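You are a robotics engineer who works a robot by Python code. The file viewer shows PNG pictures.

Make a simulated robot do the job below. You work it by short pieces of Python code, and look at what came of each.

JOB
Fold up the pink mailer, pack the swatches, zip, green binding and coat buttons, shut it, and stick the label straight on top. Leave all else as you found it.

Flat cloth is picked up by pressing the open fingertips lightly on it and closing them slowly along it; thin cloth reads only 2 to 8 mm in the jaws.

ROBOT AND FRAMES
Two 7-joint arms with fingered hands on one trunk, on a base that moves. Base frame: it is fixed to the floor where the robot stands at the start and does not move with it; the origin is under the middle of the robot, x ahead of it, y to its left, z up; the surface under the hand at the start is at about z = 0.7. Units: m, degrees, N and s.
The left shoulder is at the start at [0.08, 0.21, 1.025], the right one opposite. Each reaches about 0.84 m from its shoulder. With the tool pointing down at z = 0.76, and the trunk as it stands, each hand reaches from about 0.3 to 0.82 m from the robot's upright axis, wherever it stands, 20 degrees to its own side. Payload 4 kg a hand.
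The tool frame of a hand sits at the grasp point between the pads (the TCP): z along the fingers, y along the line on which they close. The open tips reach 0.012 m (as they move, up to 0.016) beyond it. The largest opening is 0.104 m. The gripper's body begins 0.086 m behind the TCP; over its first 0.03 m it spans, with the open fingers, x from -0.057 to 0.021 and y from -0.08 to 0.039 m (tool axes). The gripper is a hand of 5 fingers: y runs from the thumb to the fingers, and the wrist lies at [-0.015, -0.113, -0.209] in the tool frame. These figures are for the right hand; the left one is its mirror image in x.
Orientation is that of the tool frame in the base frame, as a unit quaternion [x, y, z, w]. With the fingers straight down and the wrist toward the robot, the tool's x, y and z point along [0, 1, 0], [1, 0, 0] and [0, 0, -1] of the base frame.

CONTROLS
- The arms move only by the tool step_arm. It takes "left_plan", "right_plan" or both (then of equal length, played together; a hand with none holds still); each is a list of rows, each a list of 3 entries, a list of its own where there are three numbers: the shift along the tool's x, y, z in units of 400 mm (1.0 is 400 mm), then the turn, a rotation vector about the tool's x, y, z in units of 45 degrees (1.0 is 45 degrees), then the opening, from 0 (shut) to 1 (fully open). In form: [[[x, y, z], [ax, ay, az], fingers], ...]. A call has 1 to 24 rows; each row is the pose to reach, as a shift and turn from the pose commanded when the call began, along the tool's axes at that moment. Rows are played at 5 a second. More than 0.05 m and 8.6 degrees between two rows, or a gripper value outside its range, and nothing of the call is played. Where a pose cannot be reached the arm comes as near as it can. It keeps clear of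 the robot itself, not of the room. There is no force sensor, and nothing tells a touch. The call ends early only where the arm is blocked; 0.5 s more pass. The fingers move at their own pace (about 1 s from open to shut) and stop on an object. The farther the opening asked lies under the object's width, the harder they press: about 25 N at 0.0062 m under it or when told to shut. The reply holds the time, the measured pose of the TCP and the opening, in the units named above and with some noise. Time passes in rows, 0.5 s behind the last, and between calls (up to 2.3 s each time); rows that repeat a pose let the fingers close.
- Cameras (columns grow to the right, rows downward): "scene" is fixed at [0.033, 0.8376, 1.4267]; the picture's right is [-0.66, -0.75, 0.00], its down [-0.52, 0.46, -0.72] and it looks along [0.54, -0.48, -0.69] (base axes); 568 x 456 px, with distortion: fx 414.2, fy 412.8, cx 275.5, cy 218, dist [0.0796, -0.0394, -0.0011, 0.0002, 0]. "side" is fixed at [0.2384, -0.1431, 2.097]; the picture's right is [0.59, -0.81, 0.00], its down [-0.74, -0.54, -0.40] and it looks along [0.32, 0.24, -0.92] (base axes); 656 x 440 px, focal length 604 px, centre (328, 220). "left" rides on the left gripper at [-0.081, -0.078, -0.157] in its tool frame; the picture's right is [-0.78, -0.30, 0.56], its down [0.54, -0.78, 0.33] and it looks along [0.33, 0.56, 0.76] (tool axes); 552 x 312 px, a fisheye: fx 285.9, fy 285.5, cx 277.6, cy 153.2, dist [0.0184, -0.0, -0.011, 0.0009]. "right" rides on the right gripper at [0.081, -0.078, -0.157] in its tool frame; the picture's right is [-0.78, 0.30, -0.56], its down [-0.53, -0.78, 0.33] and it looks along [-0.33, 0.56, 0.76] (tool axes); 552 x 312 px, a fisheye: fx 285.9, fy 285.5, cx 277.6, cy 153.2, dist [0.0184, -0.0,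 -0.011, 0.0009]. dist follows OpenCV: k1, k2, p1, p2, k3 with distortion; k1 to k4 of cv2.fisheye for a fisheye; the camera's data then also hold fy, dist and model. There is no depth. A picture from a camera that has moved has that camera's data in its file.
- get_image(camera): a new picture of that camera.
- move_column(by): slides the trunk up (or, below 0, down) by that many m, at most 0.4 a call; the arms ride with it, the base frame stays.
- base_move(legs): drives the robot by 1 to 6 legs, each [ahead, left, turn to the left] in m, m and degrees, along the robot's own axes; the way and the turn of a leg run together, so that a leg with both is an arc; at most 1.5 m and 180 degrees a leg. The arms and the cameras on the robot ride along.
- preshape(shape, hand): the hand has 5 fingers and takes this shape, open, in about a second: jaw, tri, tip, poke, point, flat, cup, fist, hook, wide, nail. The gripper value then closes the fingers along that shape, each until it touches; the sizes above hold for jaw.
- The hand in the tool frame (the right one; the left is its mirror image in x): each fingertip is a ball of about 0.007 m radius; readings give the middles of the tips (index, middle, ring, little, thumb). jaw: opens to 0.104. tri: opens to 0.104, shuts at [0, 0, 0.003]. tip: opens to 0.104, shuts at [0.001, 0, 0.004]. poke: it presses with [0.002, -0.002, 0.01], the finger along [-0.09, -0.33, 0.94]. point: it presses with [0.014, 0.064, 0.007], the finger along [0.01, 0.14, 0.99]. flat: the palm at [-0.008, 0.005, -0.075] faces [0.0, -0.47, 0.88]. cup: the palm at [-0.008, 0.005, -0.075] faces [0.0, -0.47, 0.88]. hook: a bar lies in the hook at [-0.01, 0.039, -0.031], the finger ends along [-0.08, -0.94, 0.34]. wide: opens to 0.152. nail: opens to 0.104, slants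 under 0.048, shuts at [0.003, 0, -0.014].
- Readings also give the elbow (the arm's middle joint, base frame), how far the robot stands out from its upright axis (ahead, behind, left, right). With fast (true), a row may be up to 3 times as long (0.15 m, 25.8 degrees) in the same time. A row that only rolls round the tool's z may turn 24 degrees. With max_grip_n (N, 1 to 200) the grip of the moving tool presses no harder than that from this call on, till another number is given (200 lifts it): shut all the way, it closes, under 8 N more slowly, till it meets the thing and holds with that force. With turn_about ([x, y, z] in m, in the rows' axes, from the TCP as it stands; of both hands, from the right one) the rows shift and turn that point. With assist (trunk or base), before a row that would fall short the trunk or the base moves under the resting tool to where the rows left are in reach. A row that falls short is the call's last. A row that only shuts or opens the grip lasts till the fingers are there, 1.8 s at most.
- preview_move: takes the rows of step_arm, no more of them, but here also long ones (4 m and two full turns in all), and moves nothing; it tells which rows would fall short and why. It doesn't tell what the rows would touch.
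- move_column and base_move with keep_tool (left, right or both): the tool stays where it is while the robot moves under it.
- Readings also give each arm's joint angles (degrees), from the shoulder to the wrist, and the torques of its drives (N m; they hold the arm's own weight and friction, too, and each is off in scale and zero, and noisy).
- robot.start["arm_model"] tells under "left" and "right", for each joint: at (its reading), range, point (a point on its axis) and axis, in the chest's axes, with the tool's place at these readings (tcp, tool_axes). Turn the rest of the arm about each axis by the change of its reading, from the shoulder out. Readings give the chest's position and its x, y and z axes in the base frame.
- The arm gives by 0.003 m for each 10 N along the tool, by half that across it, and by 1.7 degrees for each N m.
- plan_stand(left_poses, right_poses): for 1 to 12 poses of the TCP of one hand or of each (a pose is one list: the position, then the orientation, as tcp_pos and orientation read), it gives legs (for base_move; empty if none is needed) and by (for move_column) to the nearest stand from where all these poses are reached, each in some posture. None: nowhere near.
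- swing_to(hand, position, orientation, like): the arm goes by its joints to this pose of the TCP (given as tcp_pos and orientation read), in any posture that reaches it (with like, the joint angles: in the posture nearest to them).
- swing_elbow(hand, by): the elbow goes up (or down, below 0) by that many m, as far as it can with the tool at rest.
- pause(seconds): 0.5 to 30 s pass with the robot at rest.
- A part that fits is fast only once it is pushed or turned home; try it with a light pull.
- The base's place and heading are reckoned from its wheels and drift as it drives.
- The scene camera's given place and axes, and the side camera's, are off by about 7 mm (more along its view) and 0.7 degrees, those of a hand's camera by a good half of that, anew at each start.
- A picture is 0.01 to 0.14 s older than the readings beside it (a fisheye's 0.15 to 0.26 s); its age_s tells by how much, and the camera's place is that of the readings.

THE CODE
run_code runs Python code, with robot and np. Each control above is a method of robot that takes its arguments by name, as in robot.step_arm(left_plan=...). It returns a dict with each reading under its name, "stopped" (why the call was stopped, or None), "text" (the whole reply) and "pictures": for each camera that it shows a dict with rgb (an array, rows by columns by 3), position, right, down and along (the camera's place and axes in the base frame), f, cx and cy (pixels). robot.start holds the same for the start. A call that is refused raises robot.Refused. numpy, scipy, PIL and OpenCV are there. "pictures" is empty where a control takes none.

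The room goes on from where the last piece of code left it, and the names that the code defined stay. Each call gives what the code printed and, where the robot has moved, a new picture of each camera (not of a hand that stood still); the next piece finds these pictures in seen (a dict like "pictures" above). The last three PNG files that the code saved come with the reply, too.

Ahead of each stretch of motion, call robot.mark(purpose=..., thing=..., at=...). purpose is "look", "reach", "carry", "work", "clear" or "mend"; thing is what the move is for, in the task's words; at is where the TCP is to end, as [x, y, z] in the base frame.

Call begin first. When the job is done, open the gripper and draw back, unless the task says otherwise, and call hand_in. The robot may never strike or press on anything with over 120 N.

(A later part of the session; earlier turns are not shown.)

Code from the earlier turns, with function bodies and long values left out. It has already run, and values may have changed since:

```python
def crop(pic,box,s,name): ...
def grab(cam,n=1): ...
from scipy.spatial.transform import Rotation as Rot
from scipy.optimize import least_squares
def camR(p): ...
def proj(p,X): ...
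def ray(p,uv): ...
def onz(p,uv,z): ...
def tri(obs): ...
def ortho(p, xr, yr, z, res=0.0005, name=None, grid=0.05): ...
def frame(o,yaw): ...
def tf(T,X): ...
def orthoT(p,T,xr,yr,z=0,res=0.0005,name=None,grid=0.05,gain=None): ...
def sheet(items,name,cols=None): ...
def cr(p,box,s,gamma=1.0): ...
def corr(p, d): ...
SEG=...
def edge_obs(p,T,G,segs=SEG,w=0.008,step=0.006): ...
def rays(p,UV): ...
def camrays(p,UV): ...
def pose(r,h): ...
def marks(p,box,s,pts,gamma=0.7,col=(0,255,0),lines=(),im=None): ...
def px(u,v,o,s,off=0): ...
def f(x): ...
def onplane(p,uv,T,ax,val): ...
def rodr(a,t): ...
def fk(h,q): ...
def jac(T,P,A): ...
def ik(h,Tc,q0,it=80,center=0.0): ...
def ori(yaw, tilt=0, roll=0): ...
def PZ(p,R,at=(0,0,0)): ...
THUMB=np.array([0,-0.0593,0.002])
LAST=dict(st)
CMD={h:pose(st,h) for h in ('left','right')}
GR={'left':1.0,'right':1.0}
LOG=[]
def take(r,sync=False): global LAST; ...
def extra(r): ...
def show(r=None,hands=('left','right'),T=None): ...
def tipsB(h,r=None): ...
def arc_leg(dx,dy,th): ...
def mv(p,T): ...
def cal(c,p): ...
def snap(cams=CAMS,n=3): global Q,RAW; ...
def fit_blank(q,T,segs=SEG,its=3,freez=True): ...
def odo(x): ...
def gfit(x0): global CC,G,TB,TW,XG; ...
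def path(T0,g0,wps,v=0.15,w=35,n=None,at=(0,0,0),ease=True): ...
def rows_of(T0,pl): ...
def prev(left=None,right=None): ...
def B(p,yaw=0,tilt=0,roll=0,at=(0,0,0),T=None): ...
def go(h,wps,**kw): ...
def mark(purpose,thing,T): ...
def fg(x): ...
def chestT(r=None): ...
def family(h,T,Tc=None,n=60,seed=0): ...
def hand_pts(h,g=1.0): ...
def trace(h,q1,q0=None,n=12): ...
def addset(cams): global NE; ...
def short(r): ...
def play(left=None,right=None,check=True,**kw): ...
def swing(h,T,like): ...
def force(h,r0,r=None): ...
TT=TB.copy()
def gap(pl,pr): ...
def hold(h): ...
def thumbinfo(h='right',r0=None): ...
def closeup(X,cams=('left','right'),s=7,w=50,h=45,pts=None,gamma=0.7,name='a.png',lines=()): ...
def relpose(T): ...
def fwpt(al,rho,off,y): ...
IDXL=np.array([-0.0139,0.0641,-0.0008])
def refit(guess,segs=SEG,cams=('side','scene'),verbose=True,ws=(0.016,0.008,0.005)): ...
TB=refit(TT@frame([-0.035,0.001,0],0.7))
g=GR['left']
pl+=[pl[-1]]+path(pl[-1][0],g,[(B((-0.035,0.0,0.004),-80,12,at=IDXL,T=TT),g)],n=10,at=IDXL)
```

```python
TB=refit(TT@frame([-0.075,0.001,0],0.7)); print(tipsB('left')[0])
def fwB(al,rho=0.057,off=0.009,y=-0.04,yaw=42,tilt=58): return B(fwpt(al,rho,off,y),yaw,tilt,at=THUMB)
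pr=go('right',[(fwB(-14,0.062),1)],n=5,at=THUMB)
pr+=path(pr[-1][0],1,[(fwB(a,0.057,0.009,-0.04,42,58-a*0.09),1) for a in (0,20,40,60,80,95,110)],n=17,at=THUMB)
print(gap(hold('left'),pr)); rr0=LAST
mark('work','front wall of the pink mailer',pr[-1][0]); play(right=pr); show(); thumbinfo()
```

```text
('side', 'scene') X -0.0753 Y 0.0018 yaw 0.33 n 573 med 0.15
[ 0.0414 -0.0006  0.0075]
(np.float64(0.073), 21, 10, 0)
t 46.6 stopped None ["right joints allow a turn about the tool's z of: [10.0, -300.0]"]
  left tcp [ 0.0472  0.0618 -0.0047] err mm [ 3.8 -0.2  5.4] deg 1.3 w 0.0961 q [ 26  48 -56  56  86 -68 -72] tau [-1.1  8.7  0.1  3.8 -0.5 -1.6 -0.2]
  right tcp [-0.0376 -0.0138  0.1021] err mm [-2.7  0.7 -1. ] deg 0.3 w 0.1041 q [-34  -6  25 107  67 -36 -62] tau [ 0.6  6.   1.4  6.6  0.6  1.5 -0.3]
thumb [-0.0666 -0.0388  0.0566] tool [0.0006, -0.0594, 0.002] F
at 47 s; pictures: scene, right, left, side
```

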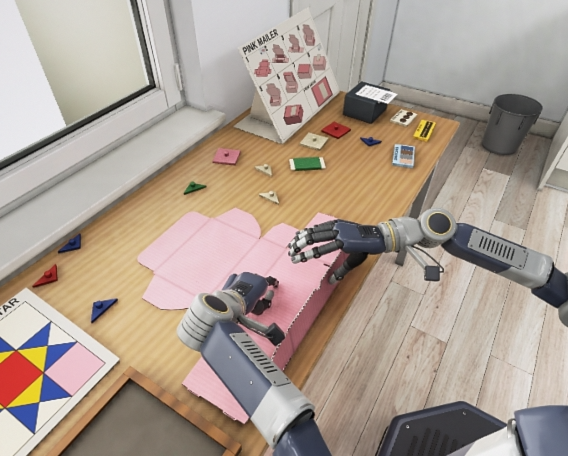

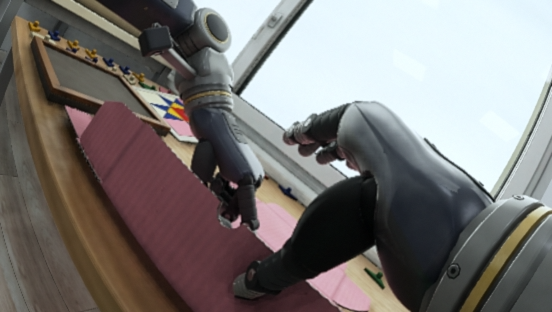

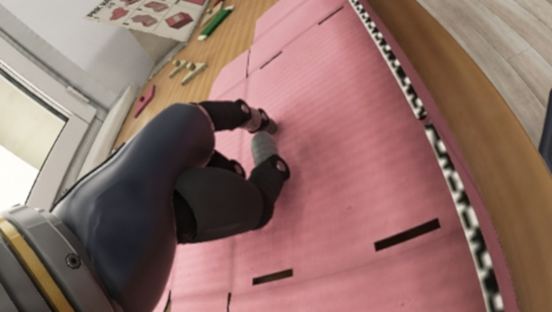

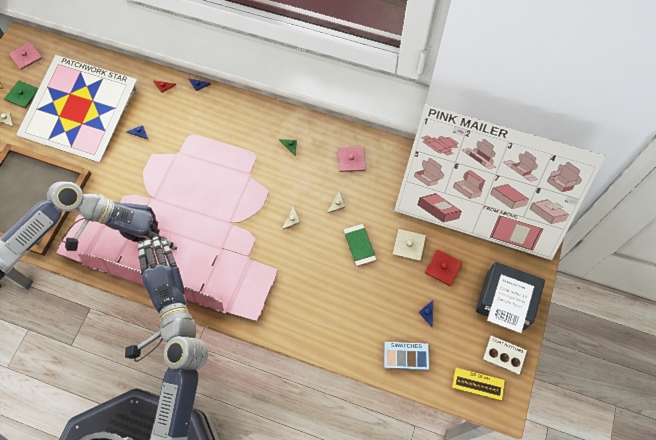

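```python
def hinge(p,axis,deg):
    T=np.eye(4); T[:3,:3]=rodr(np.array(axis,float),np.radians(deg)); p=np.array(p,float); T[:3,3]=p-T[:3,:3]@p; return T
ANG=dict(fw=0,bw=0,lid=0,tuck=0,dL=0,dR=0,efL=0,efR=0,ebL=0,ebR=0,oL=0,oR=0,tL=0,tR=0,iL=0,iR=0)
ZH=0.0012
def panels(A):
    a,b,yw,xf,xl,xk,xt,yl,yd,ye,yi=0.0742,0.1159,0.1128,0.1467,0.145,0.2895,0.3549,0.1044,0.1672,0.1835,0.2639
    yo1,yo2=0.1862,0.194; z=ZH; I=np.eye(4); P={}
    def add(n,T,poly): P[n]=(T,tf(T,[(x,y,z) for x,y in poly]))
    add('floor',I,[(-a,-b),(a,-b),(a,b),(-a,b)])
    F=hinge((-a,0,z),(0,1,0),A['fw']); add('fw',F,[(-a,-yw),(-xf,-yw),(-xf,-0.011),(-xf+0.0105,0),(-xf,0.011),(-xf,yw),(-a,yw)])
    Bk=hinge((a,0,z),(0,-1,0),A['bw']); add('bw',Bk,[(a,-yw),(xl,-yw),(xl,yw),(a,yw)])
    L=Bk@hinge((xl,0,z),(0,-1,0),A['lid']); add('lid',L,[(xl,-yl),(xk,-yl),(xk,yl),(xl,yl)])
    K=L@hinge((xk,0,z),(0,-1,0),A['tuck']); add('tuck',K,[(xk,-0.1006),(xt-0.016,-0.1006),(xt-0.005,-0.096),(xt,-0.085),(xt,0.085),(xt-0.005,0.096),(xt-0.016,0.1006),(xk,0.1006)])
    for s,S in ((1,'L'),(-1,'R')):
        add('d'+S,L@hinge((0,s*yl,z),(s,0,0),A['d'+S]),[(0.1475,s*yl),(0.1495,s*0.117),(0.159,s*0.133),(0.18,s*0.151),(0.211,s*yd),(0.2615,s*yd),(0.283,s*yl)])
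        add('ef'+S,F@hinge((0,s*yw,z),(s,0,0),A['ef'+S]),[(-0.0775,s*yw),(-0.0775,s*ye),(-0.128,s*ye),(-0.1405,s*0.16),(-0.1445,s*yw)])
        add('eb'+S,Bk@hinge((0,s*yw,z),(s,0,0),A['eb'+S]),[(0.0775,s*yw),(0.0775,s*ye),(0.127,s*ye),(0.139,s*0.16),(0.143,s*yw)])
        O=hinge((0,s*b,z),(s,0,0),A['o'+S]); add('o'+S,O,[(-0.0752,s*b),(-0.0752,s*yo1),(0.0752,s*yo1),(0.0752,s*b)])
        Tt=O@hinge((0,s*yo1,z),(s,0,0),A['t'+S]); add('t'+S,Tt,[(-0.072,s*yo1),(-0.072,s*yo2),(0.072,s*yo2),(0.072,s*yo1)])
        add('i'+S,Tt@hinge((0,s*yo2,z),(s,0,0),A['i'+S]),[(-0.072,s*yo2),(-0.0688,s*yi),(0.0688,s*yi),(0.072,s*yo2)])
    return P
def wires(A=None,T=None,names=None):
    P=panels(A or ANG); T=TB if T is None else T
    return [tf(T,np.vstack([v[1],v[1][:1]])) for n,v in P.items() if names is None or n in names]
def view(cams,box=None,s=3,name='a.png',A=None,T=None,names=None,gamma=0.8,wire=True):
    out=[]
    for i,c in enumerate(cams):
        q=Q[c]; H,W=q['rgb'].shape[:2]; Wr=wires(A,T,names)
        if box and box[i]: bx=box[i]
        else:
            u=proj(q,np.vstack(Wr)); u=u[np.abs(u).max(1)<1500]; bx=(max(0,u[:,0].min()-8),max(0,u[:,1].min()-8),min(W,u[:,0].max()+8),min(H,u[:,1].max()+8))
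        out.append(marks(q,bx,s[i] if hasattr(s,'__len__') else s,[],gamma,lines=Wr if wire else []))
    sheet(out,name)
snap()
REAR=[s_ for s_ in SEG if not (s_[2]=='xf' or (s_[1]==1 and s_[4]<-0.08))]
TB=refit(TB@frame([0.007,0,0],0),REAR)
ANG['fw']=100
view(['side','scene'],s=3.2,name='a.png'); view(['right','left'],box=[(40,80,380,312),(280,0,552,312)],s=2.6,names=['fw','efL','efR','floor'],name='b.png')
```

```text
('side', 'scene') X -0.0680 Y 0.0027 yaw 0.59 n 445 med 0.16
at 47 s; pictures: a.png, b.png
```

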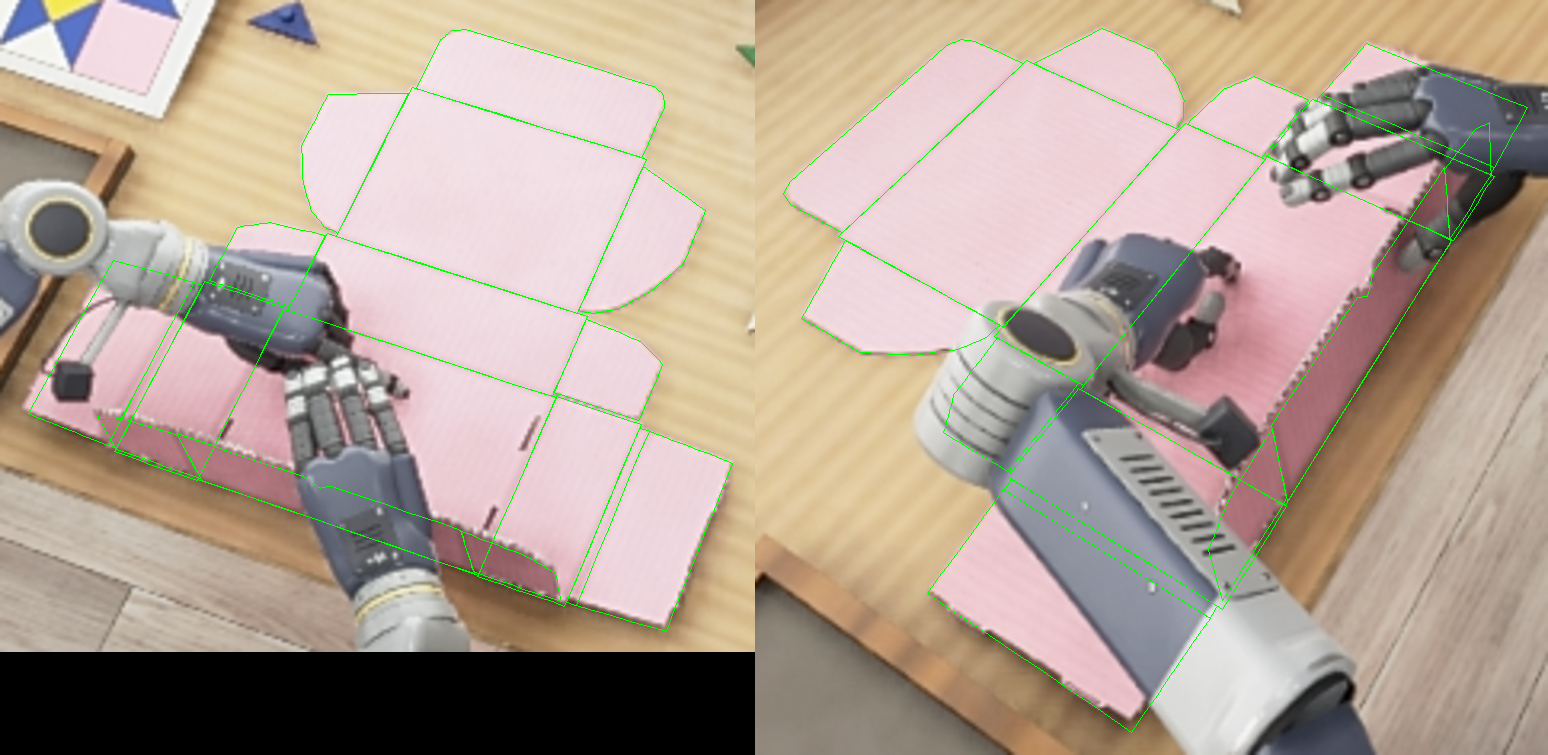

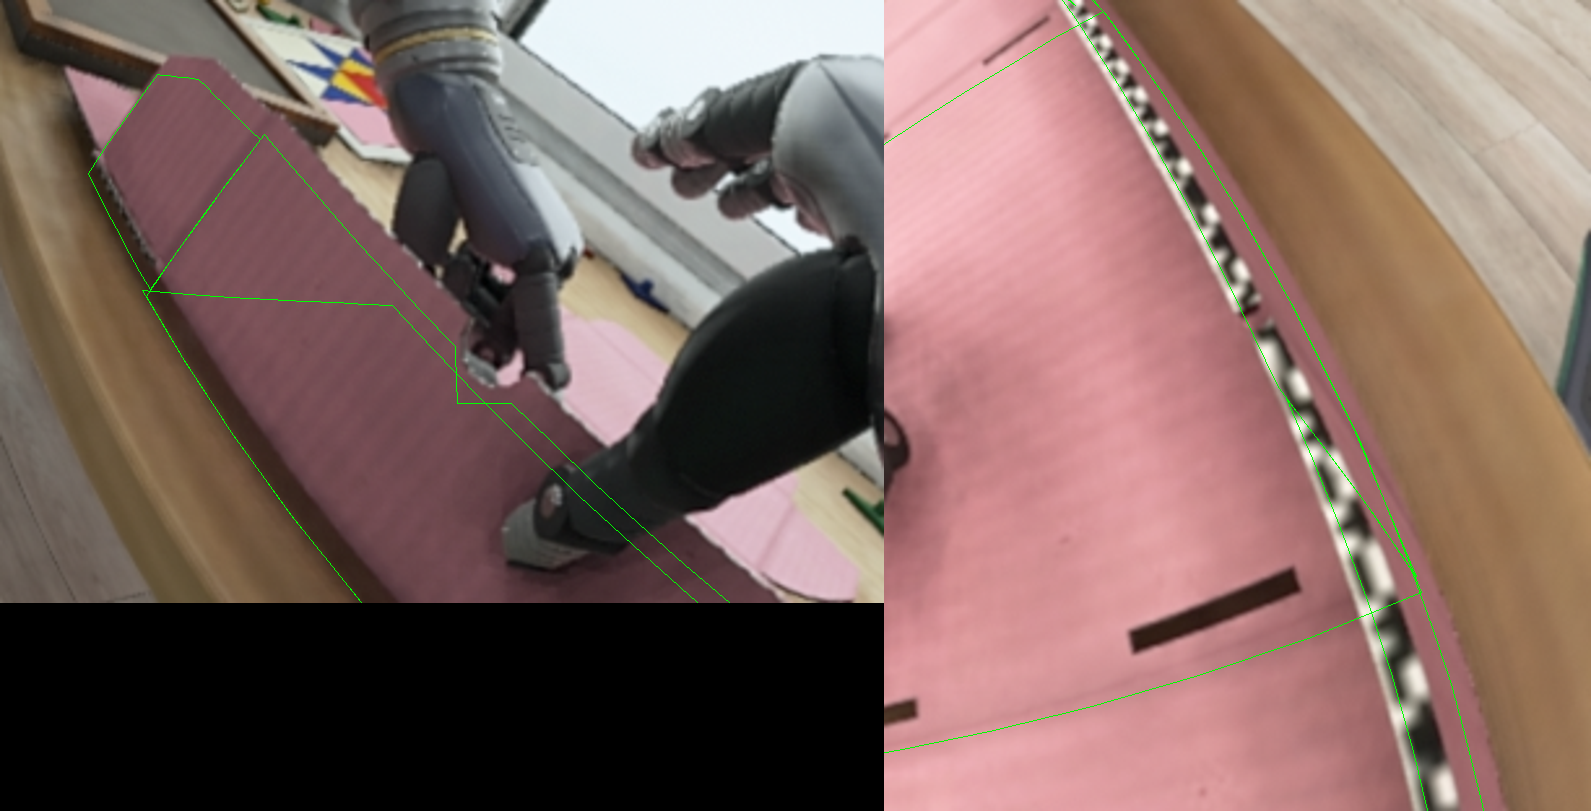

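```python
pr=go('right',[(fwB(a,0.057,0.009,-0.042,42,49),1) for a in (85,62)],n=5,at=THUMB)
mark('work','front wall of the pink mailer',pr[-1][0]); play(right=pr); show(); thumbinfo()
snap(); TB=refit(TB,REAR)
ANG['fw']=70
view(['scene','right','left'],box=[(230,200,380,420),(0,40,380,312),(280,0,552,312)],s=[3,2,2],names=['fw','efL','efR','floor'],name='b.png')
```

```text
t 48.2 stopped None ["right joints allow a turn about the tool's z of: [10.0, -300.0]"]
  left tcp [ 0.0386  0.0609 -0.0064] err mm [2.1 0.  3.7] deg 0.9 w 0.0002 q [ 26  48 -57  56  86 -68 -73] tau [-0.6 10.8  1.3  3.6 -0.3 -0.8 -0.2]
  right tcp [-0.0797 -0.0182  0.0924] err mm [ 1.4 -1.3 -0.8] deg 0.4 w 0.0961 q [-38 -15  24 111  76 -29 -68] tau [0.  3.6 1.2 6.6 0.6 0.5 0. ]
thumb [-0.1054 -0.0422  0.0491] tool [-0.001, -0.0557, 0.002] F 
('side', 'scene') X -0.0707 Y 0.0020 yaw 1.38 n 501 med 0.18
at 50 s; pictures: scene, right, side, b.png
```

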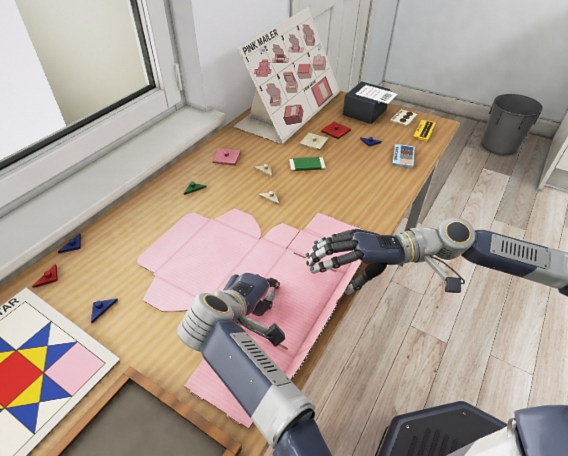

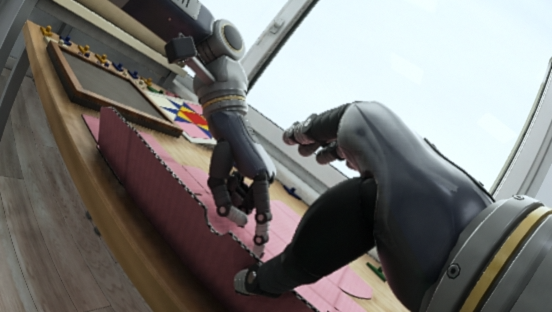

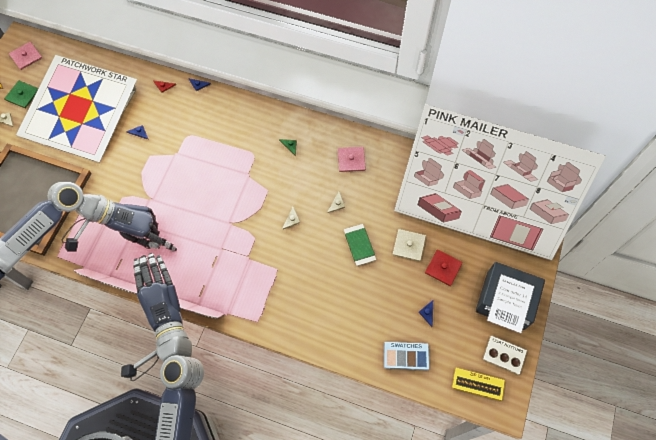

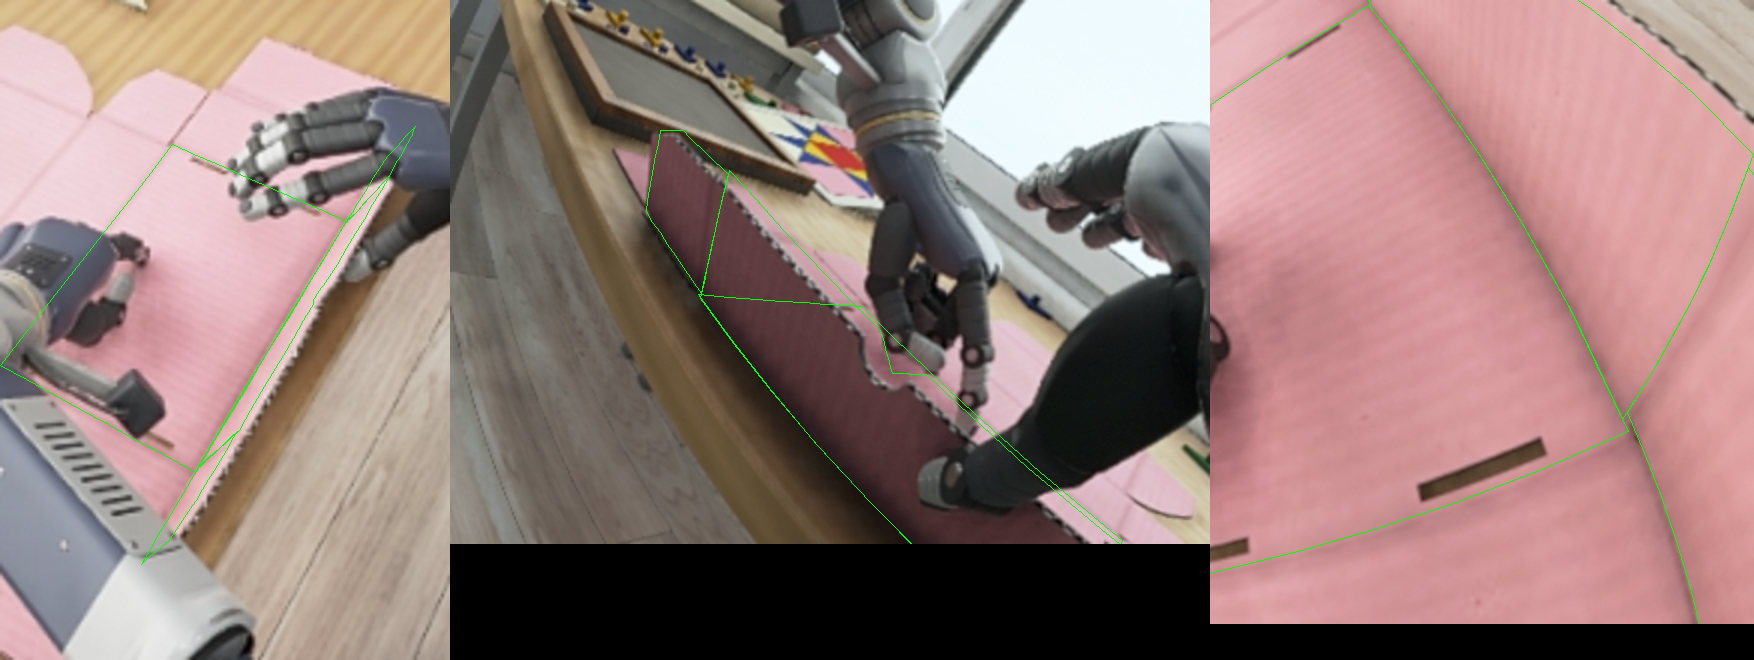

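```python
pr=go('right',[(fwB(48,0.060,0.012,-0.042,42,49),1),(fwB(35,0.060,0.014,-0.042,42,49),1)],n=4,at=THUMB)
play(right=pr); show(hands=['right']); thumbinfo()
snap(); TB=refit(TB,REAR)
ANG['fw']=50
view(['scene','right','side'],box=[(250,200,400,420),(0,40,380,312),(50,230,290,350)],s=[3,2,2.4],names=['fw','efL','efR','floor'],name='b.png')
```

```text
t 52.8 stopped None ["right joints allow a turn about the tool's z of: [40.0, -290.0]"]
  right tcp [-0.1022 -0.0183  0.0695] err mm [ 1.4 -1.4 -0.5] deg 0.3 w 0.0978 q [-37 -22  21 110  88 -26 -81] tau [-0.2  1.1  0.9  6.7  0.4  0.2  0.1]
thumb [-0.1299 -0.0442  0.0244] tool [-0.0007, -0.0589, 0.0011] F 
('side', 'scene') X -0.0707 Y 0.0021 yaw 1.37 n 505 med 0.18
at 54 s; pictures: scene, right, left, side, b.png
```

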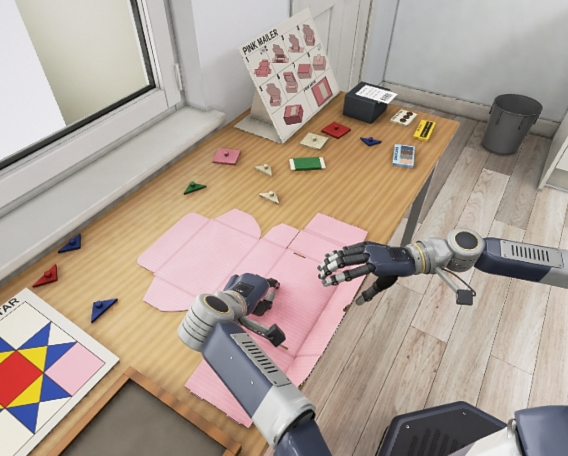

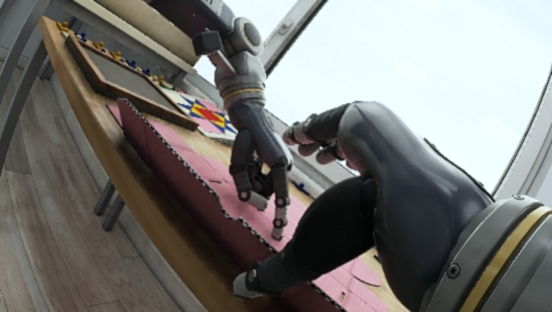

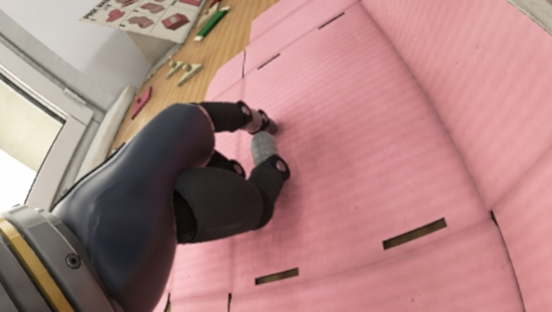

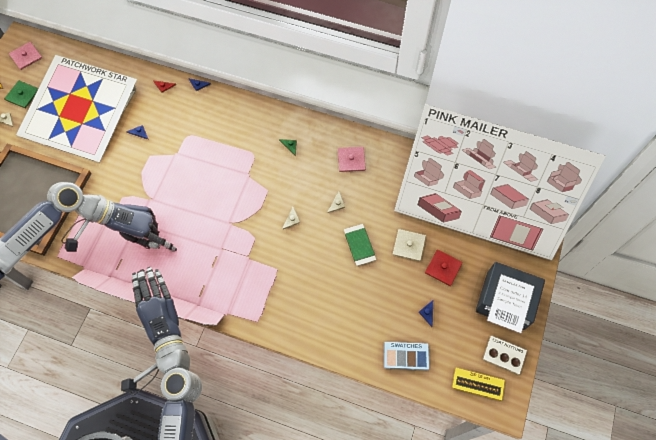

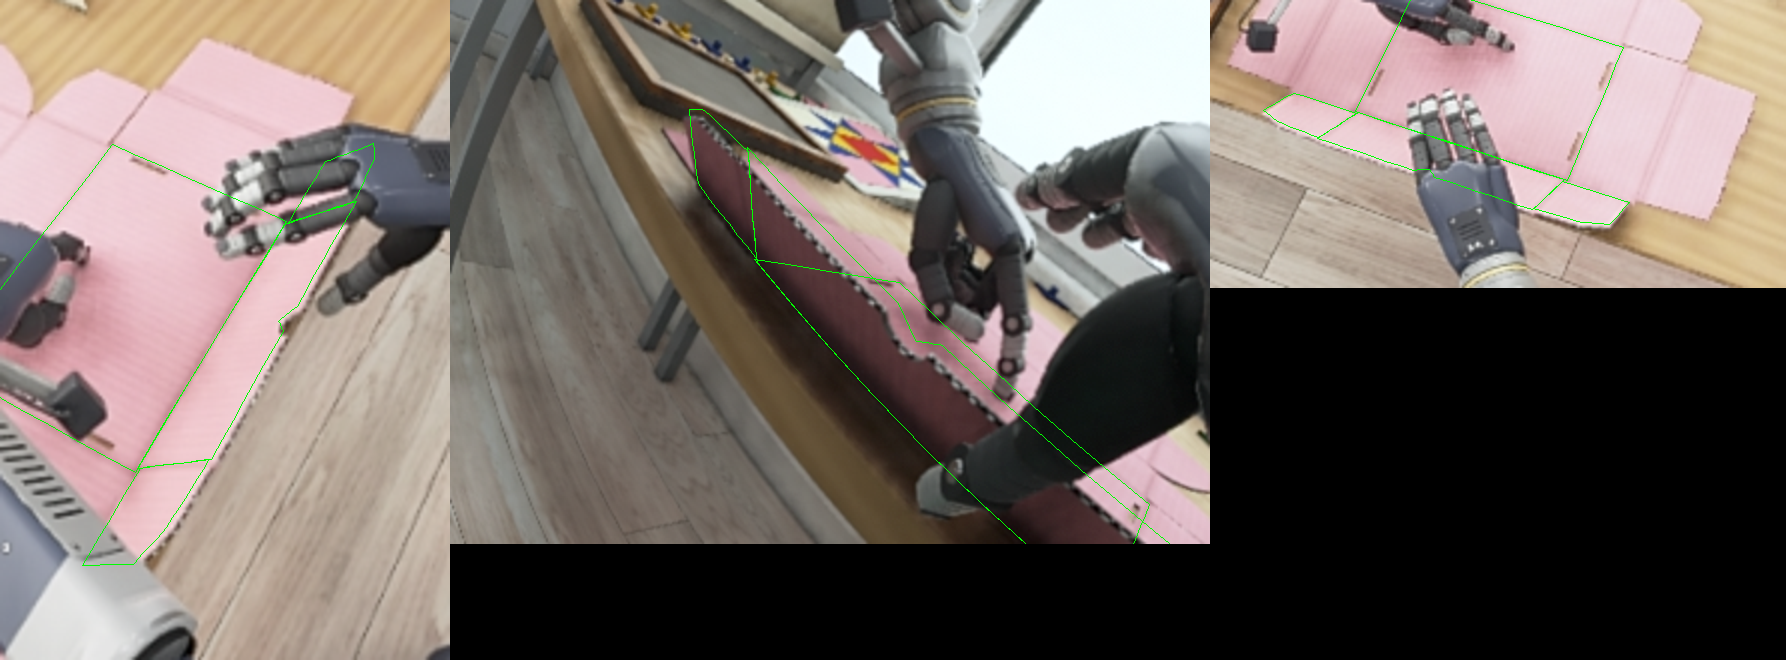

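```python
g=GR['left']; pI=tf(np.linalg.inv(TT)@CMD['left'],IDXL); print(pI)
pl=go('left',[(B((pI[0],pI[1],0.002),-80,12,at=IDXL,T=TT),g)],n=3,at=IDXL)
pr=go('right',[(fwB(a,0.057,0.010,y,42,t),1) for a,y,t in ((48,-0.036,54),(65,-0.034,56),(85,-0.034,58),(105,-0.034,60),(125,-0.034,62),(140,-0.034,63),(150,-0.034,64))],n=16,at=THUMB)
print(gap(pl,pr))
mark('work','front wall of the pink mailer',pr[-1][0]); play(pl,pr); show(); thumbinfo()
snap(); TB=refit(TB,REAR)
ANG['fw']=135
view(['scene','right','side'],box=[(230,200,380,420),(0,40,380,312),(50,220,290,340)],s=[3,2,2.4],names=['fw','efL','efR','floor'],name='b.png')
```

```text
[-0.035  0.     0.004]
(np.float64(0.073), 15, 10, 0)
t 58.2 stopped None ["left joints allow a turn about the tool's z of: [50.0, -130.0]", "right joints allow a turn about the tool's z of: [40.0, -300.0]"]
  left tcp [ 0.0417  0.0601 -0.008 ] err mm [ 1.7 -0.9  4.1] deg 1.0 w 0.0001 q [ 26  48 -57  56  86 -68 -73] tau [-1.  10.6  1.4  3.6 -0.2 -0.6 -0.2]
  right tcp [-0.0144 -0.0184  0.0971] err mm [-2.6 -0.6  4.7] deg 0.5 w 0.0941 q [ -30   -3   25   91  110  -40 -105] tau [ 0.3  4.1  1.1  3.5  0.   0.8 -0.5]
thumb [-0.0324 -0.0312  0.0482] tool [0.0021, -0.0535, 0.0019] F 
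('side', 'scene') X -0.0661 Y 0.0009 yaw 2.65 n 442 med 0.16
at 60 s; pictures: scene, right, side, b.png
```

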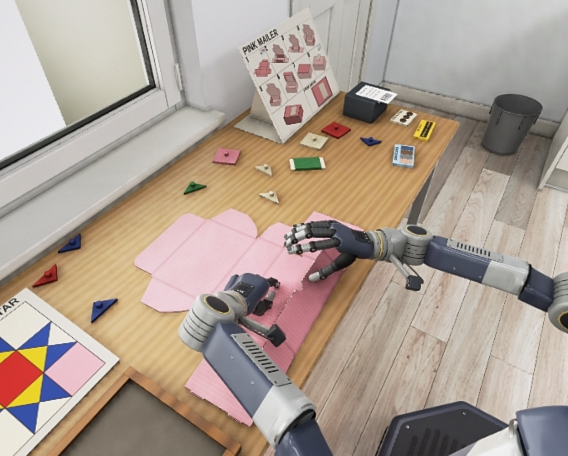

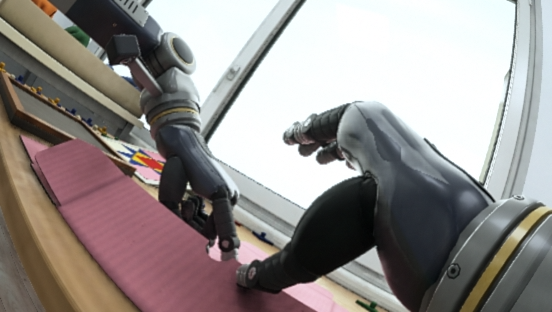

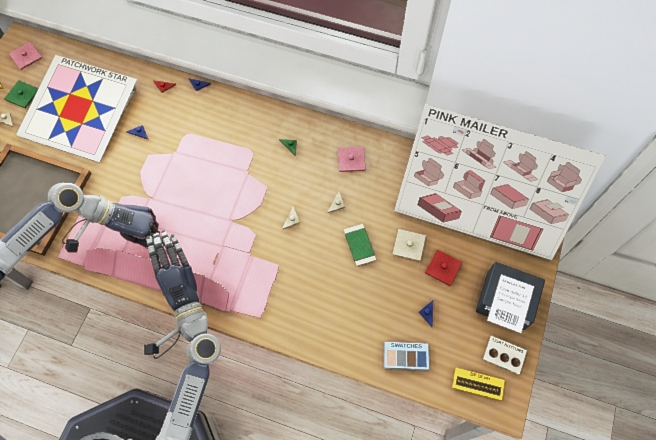

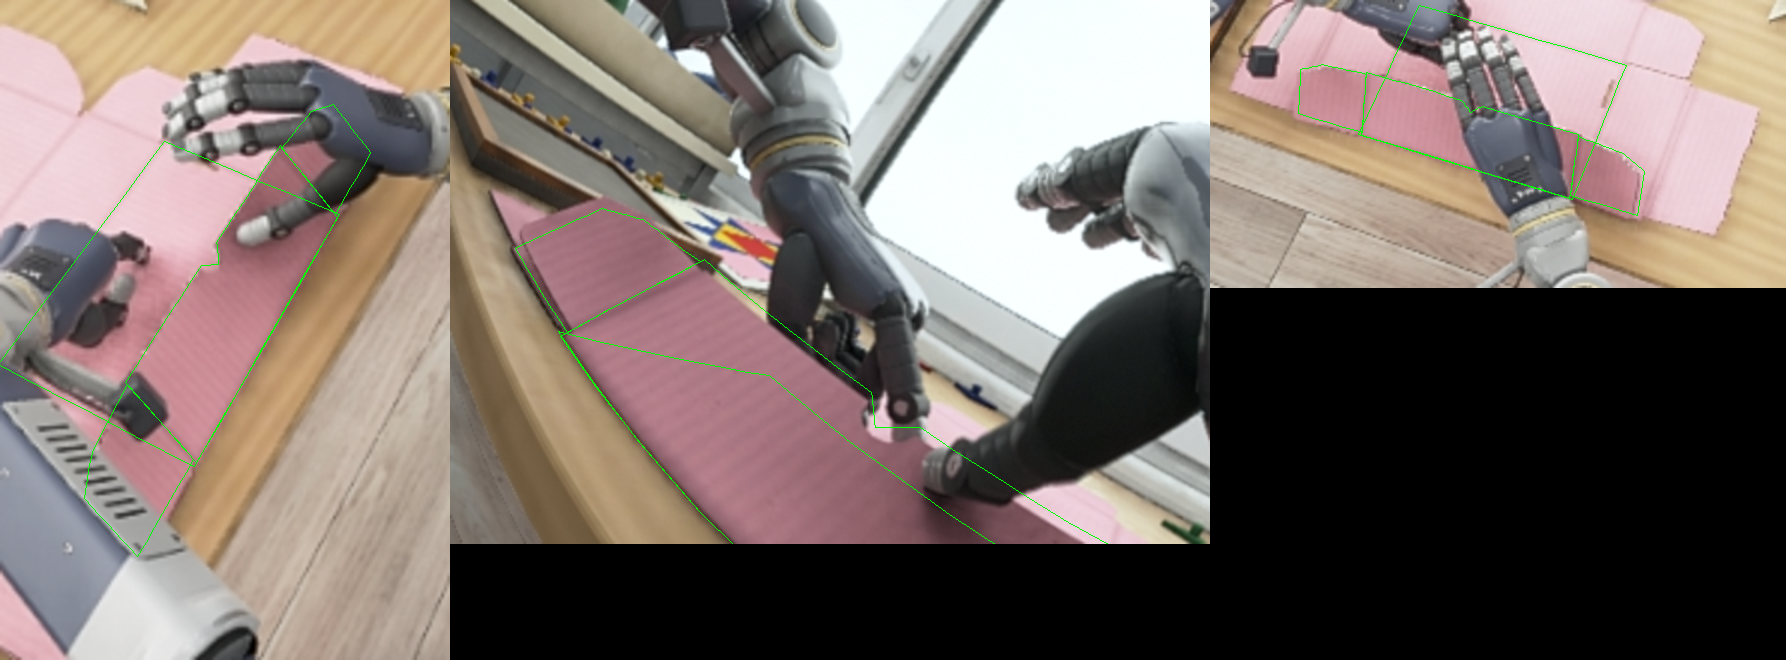

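```python
pr=go('right',[(fwB(a,0.057,o,-0.034,42,t),1) for a,o,t in ((125,0.011,62),(100,0.012,58),(80,0.014,55),(66,0.018,52))],n=8,at=THUMB)
mark('work','front wall of the pink mailer',pr[-1][0]); play(right=pr); show(); thumbinfo(); print(LAST['left_fingertips'][0])
snap(); TB=refit(TB,REAR)
ANG['fw']=80
view(['scene','right','left'],box=[(250,200,400,420),(0,40,380,312),(280,0,552,312)],s=[3,2,2],names=['fw','efL','efR','floor'],name='b.png')
```

```text
t 61.8 stopped None ["right joints allow a turn about the tool's z of: [20.0, -290.0]"]
  left tcp [ 0.0387  0.0606 -0.0077] err mm [ 1.9 -0.9  4.4] deg 1.1 w 0.0001 q [ 27  49 -58  56  87 -67 -73] tau [-0.5 10.5  1.3  3.2 -0.6 -0.3 -0.2]
  right tcp [-0.0879 -0.0108  0.0943] err mm [-0.1 -0.2  0.6] deg 0.2 w 0.1034 q [-36 -16  23 109  87 -31 -80] tau [ 0.1  2.8  0.9  6.   0.7  0.1 -0. ]
thumb [-0.1133 -0.0343  0.0461] tool [-0.0005, -0.0592, 0.0023] F 
[-0.0145, 0.0625, 0.0001]
('side', 'scene') X -0.0657 Y 0.0009 yaw 2.73 n 466 med 0.16
at 62 s; pictures: scene, right, side, b.png
```

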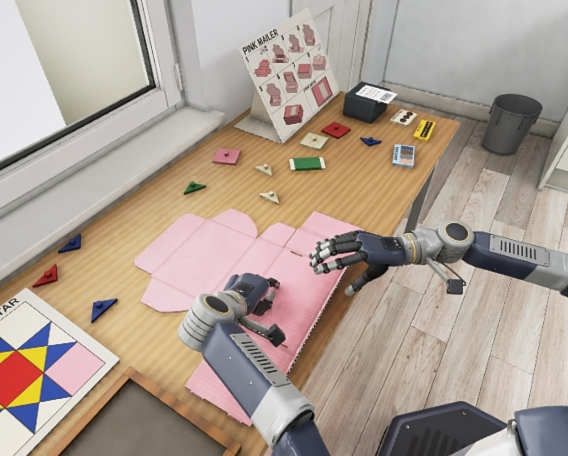

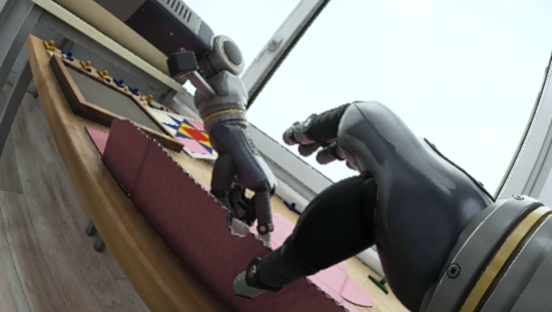

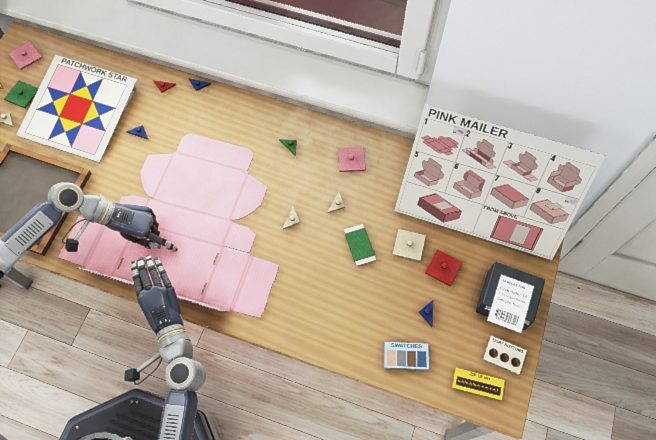

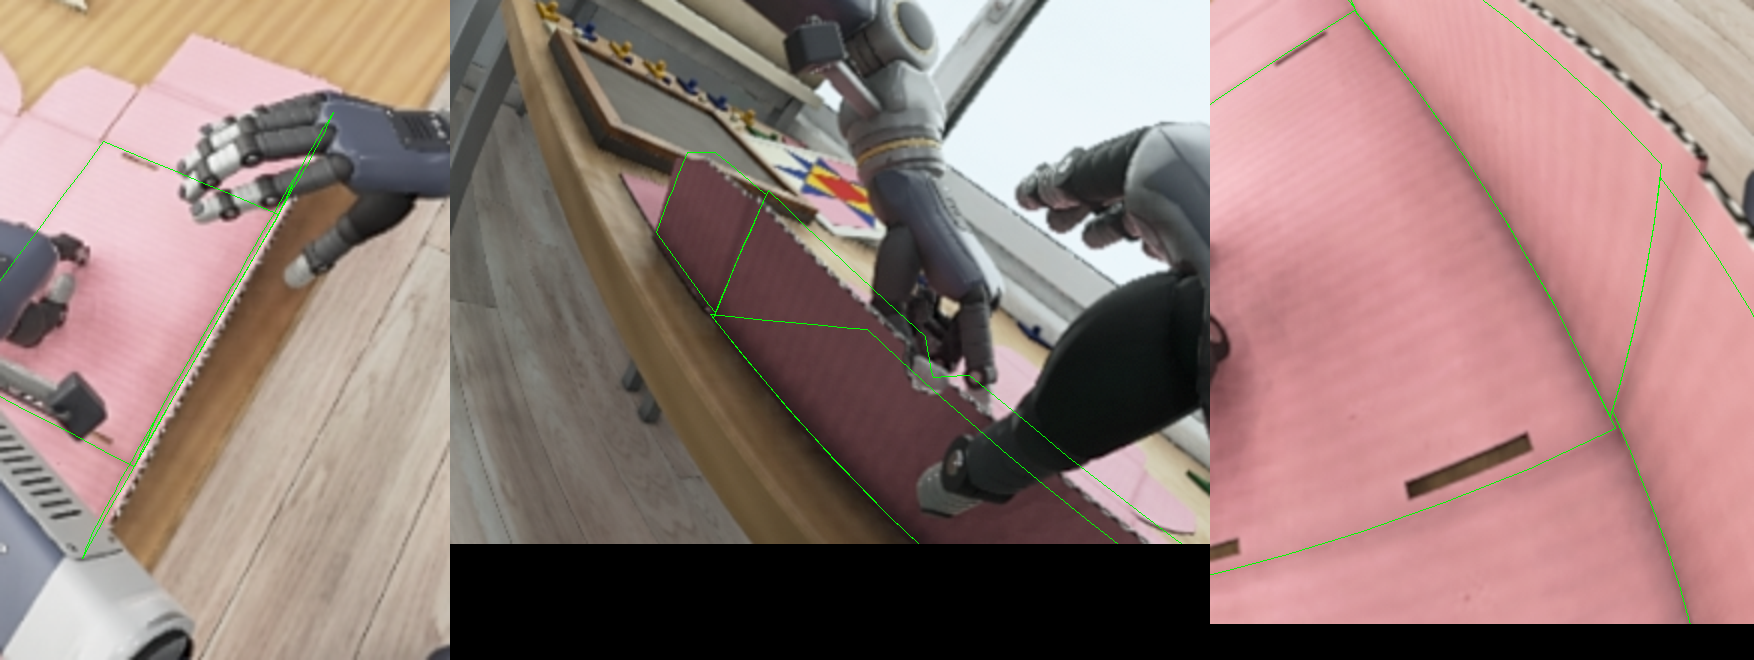

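```python
pr=go('right',[(fwB(a,0.057,0.010,-0.03,38,t),1) for a,t in ((85,56),(105,60),(125,62),(145,64),(160,66),(171,67))],n=12,at=THUMB)
mark('work','front wall of the pink mailer',pr[-1][0]); play(right=pr); show(); thumbinfo()
snap(); TB=refit(TB,REAR)
ANG['fw']=156
view(['scene','right','left'],box=[(230,200,380,420),(0,40,380,312),(240,0,512,312)],s=[3,2,2],names=['fw','efL','efR','floor'],name='b.png')
```

```text
t 64.7 stopped None ["right joints allow a turn about the tool's z of: [30.0, -310.0]"]
  left tcp [ 0.038   0.0616 -0.007 ] err mm [1.5 0.2 5.1] deg 1.3 w 0.0961 q [ 27  49 -58  56  87 -67 -73] tau [-1.3  9.4  0.6  4.2 -0.2 -1.1 -0.1]
  right tcp [-0.0082 -0.0198  0.0858] err mm [-5.6 -2.9 10.6] deg 0.5 w 0.0983 q [ -29   -1   23   85  120  -40 -117] tau [ 0.6  0.9  1.4 -2.  -1.7  2.3 -0.6]
thumb [-0.0199 -0.0264  0.0404] tool [0.0016, -0.0469, 0.0057] F 
('side', 'scene') X -0.0510 Y 0.0040 yaw 5.64 n 447 med 0.16
at 65 s; pictures: scene, right, left, side, b.png
```

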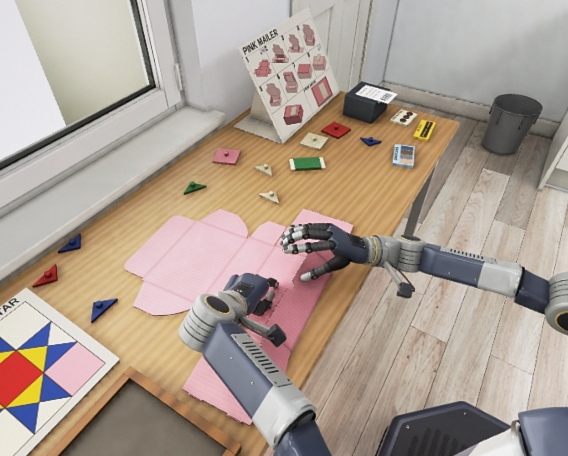

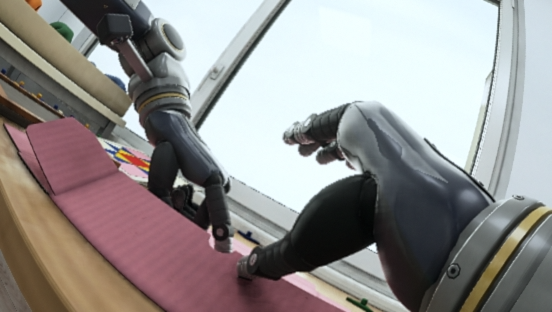

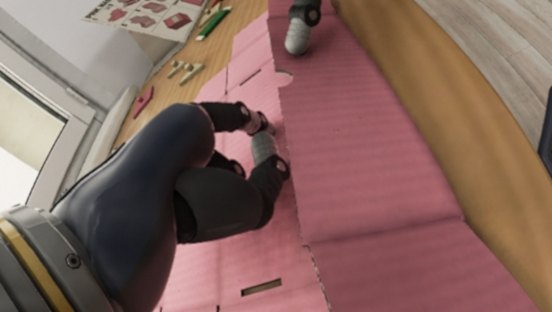

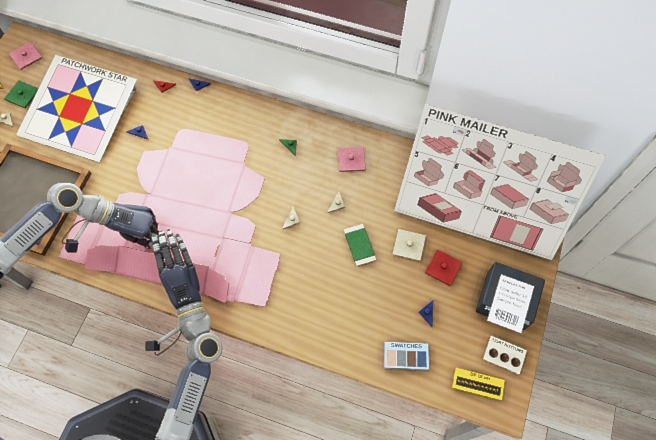

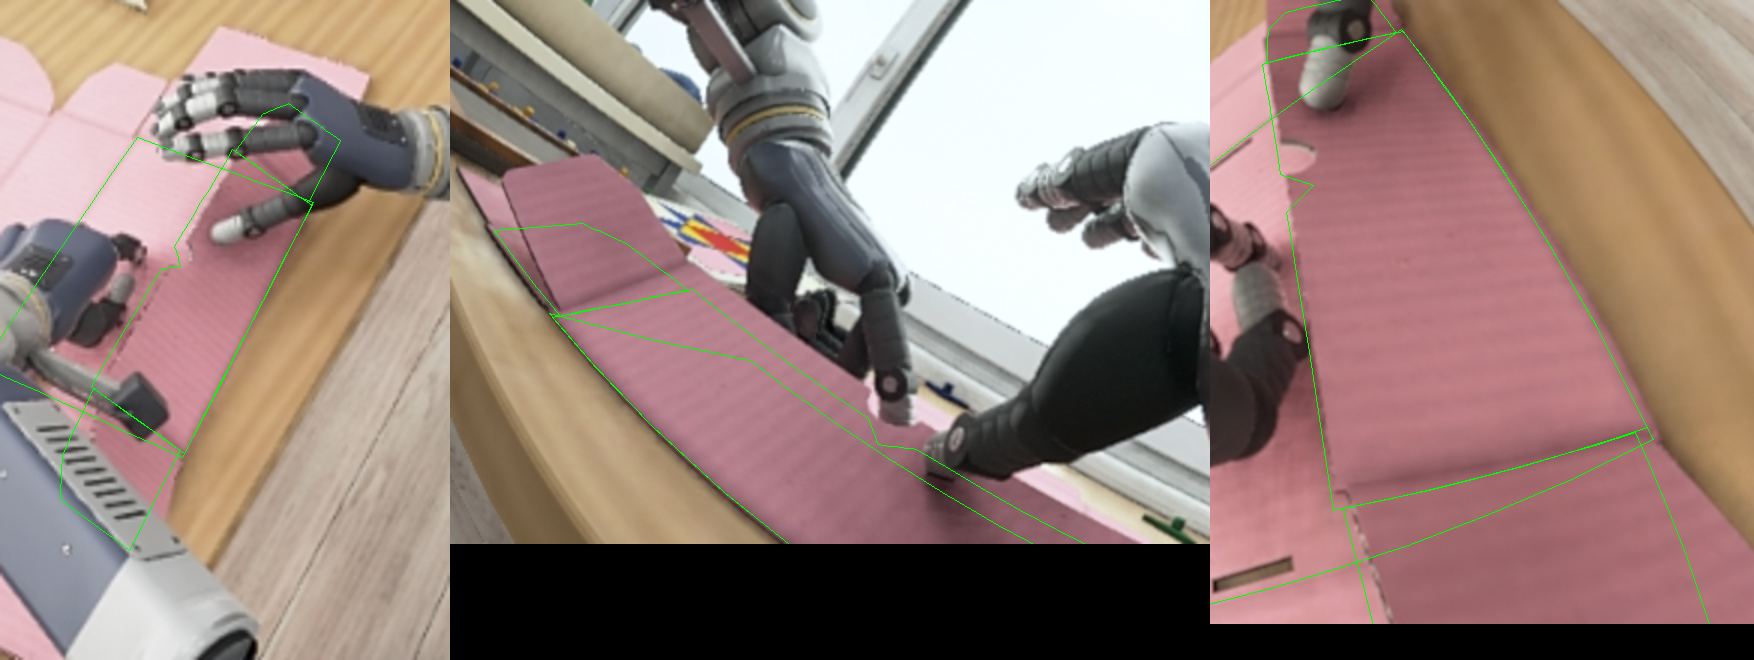

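```python
pr=go('right',[(fwB(a,0.058,o,-0.03,35,t),1) for a,o,t in ((140,0.012,65),(120,0.012,62),(98,0.013,58),(80,0.016,55),(70,0.024,52))],n=10,at=THUMB)
mark('clear','front wall of the pink mailer',pr[-1][0]); play(right=pr); show(); thumbinfo(); print(LAST['left_fingertips'][0])
snap(); TB=refit(TB,REAR)
def fit_ang(keys,obs,A=None,T=None,prior=30):
    """obs: (camera, panel, corner i, corner j or None, pixel): the pixel lies on that corner or on the edge i-j"""
    A=dict(A or ANG); T=TB if T is None else T; a0=np.array([A[k] for k in keys],float)
    def f(x):
        A.update(zip(keys,x)); P=panels(A); res=[]
        for c,n,i,j,uv in obs:
            if j is None: res+=list(proj(Q[c],tf(T,P[n][1][i]))-uv)
            else:
                U=proj(Q[c],tf(T,np.linspace(P[n][1][i],P[n][1][j],60))); k=np.clip(np.linalg.norm(U-uv,axis=1).argmin(),1,58); d=U[k+1]-U[k-1]; d/=np.linalg.norm(d); e=uv-U[k]; res.append(d[0]*e[1]-d[1]*e[0])
        return np.r_[res,(x-a0)/prior]
    s=least_squares(f,a0,diff_step=None,x_scale=1.0); print(dict(zip(keys,s.x.round(1))),s.fun[:-len(keys)].round(1)); return dict(zip(keys,s.x))
ANG['fw']=79
view(['scene','right','left'],box=[(250,200,400,420),(0,40,380,312),(280,0,552,312)],s=[3,2,2],names=['fw','efL','efR','floor'],name='b.png')
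```

```text
t 67.3 stopped None ["right joints allow a turn about the tool's z of: [10.0, -300.0]"]
  left tcp [ 0.0265  0.0583 -0.0077] err mm [1.9 0.4 4.4] deg 1.1 w 0.0961 q [ 27  49 -58  56  87 -67 -73] tau [-1.5  9.8  1.1  4.  -0.2 -0.6 -0.1]
  right tcp [-0.0879 -0.0121  0.0941] err mm [ 0.  -2.2 -1.2] deg 0.1 w 0.1041 q [-32 -14  19 109  83 -27 -77] tau [-0.1  2.5  0.9  6.2  0.6  0.2 -0. ]
thumb [-0.1164 -0.0324  0.0459] tool [-0.0003, -0.0595, 0.0021] F 
[-0.0141, 0.0629, -0.0003]
('side', 'scene') X -0.0513 Y 0.0036 yaw 5.68 n 460 med 0.15
at 67 s; pictures: scene, right, side, b.png
```

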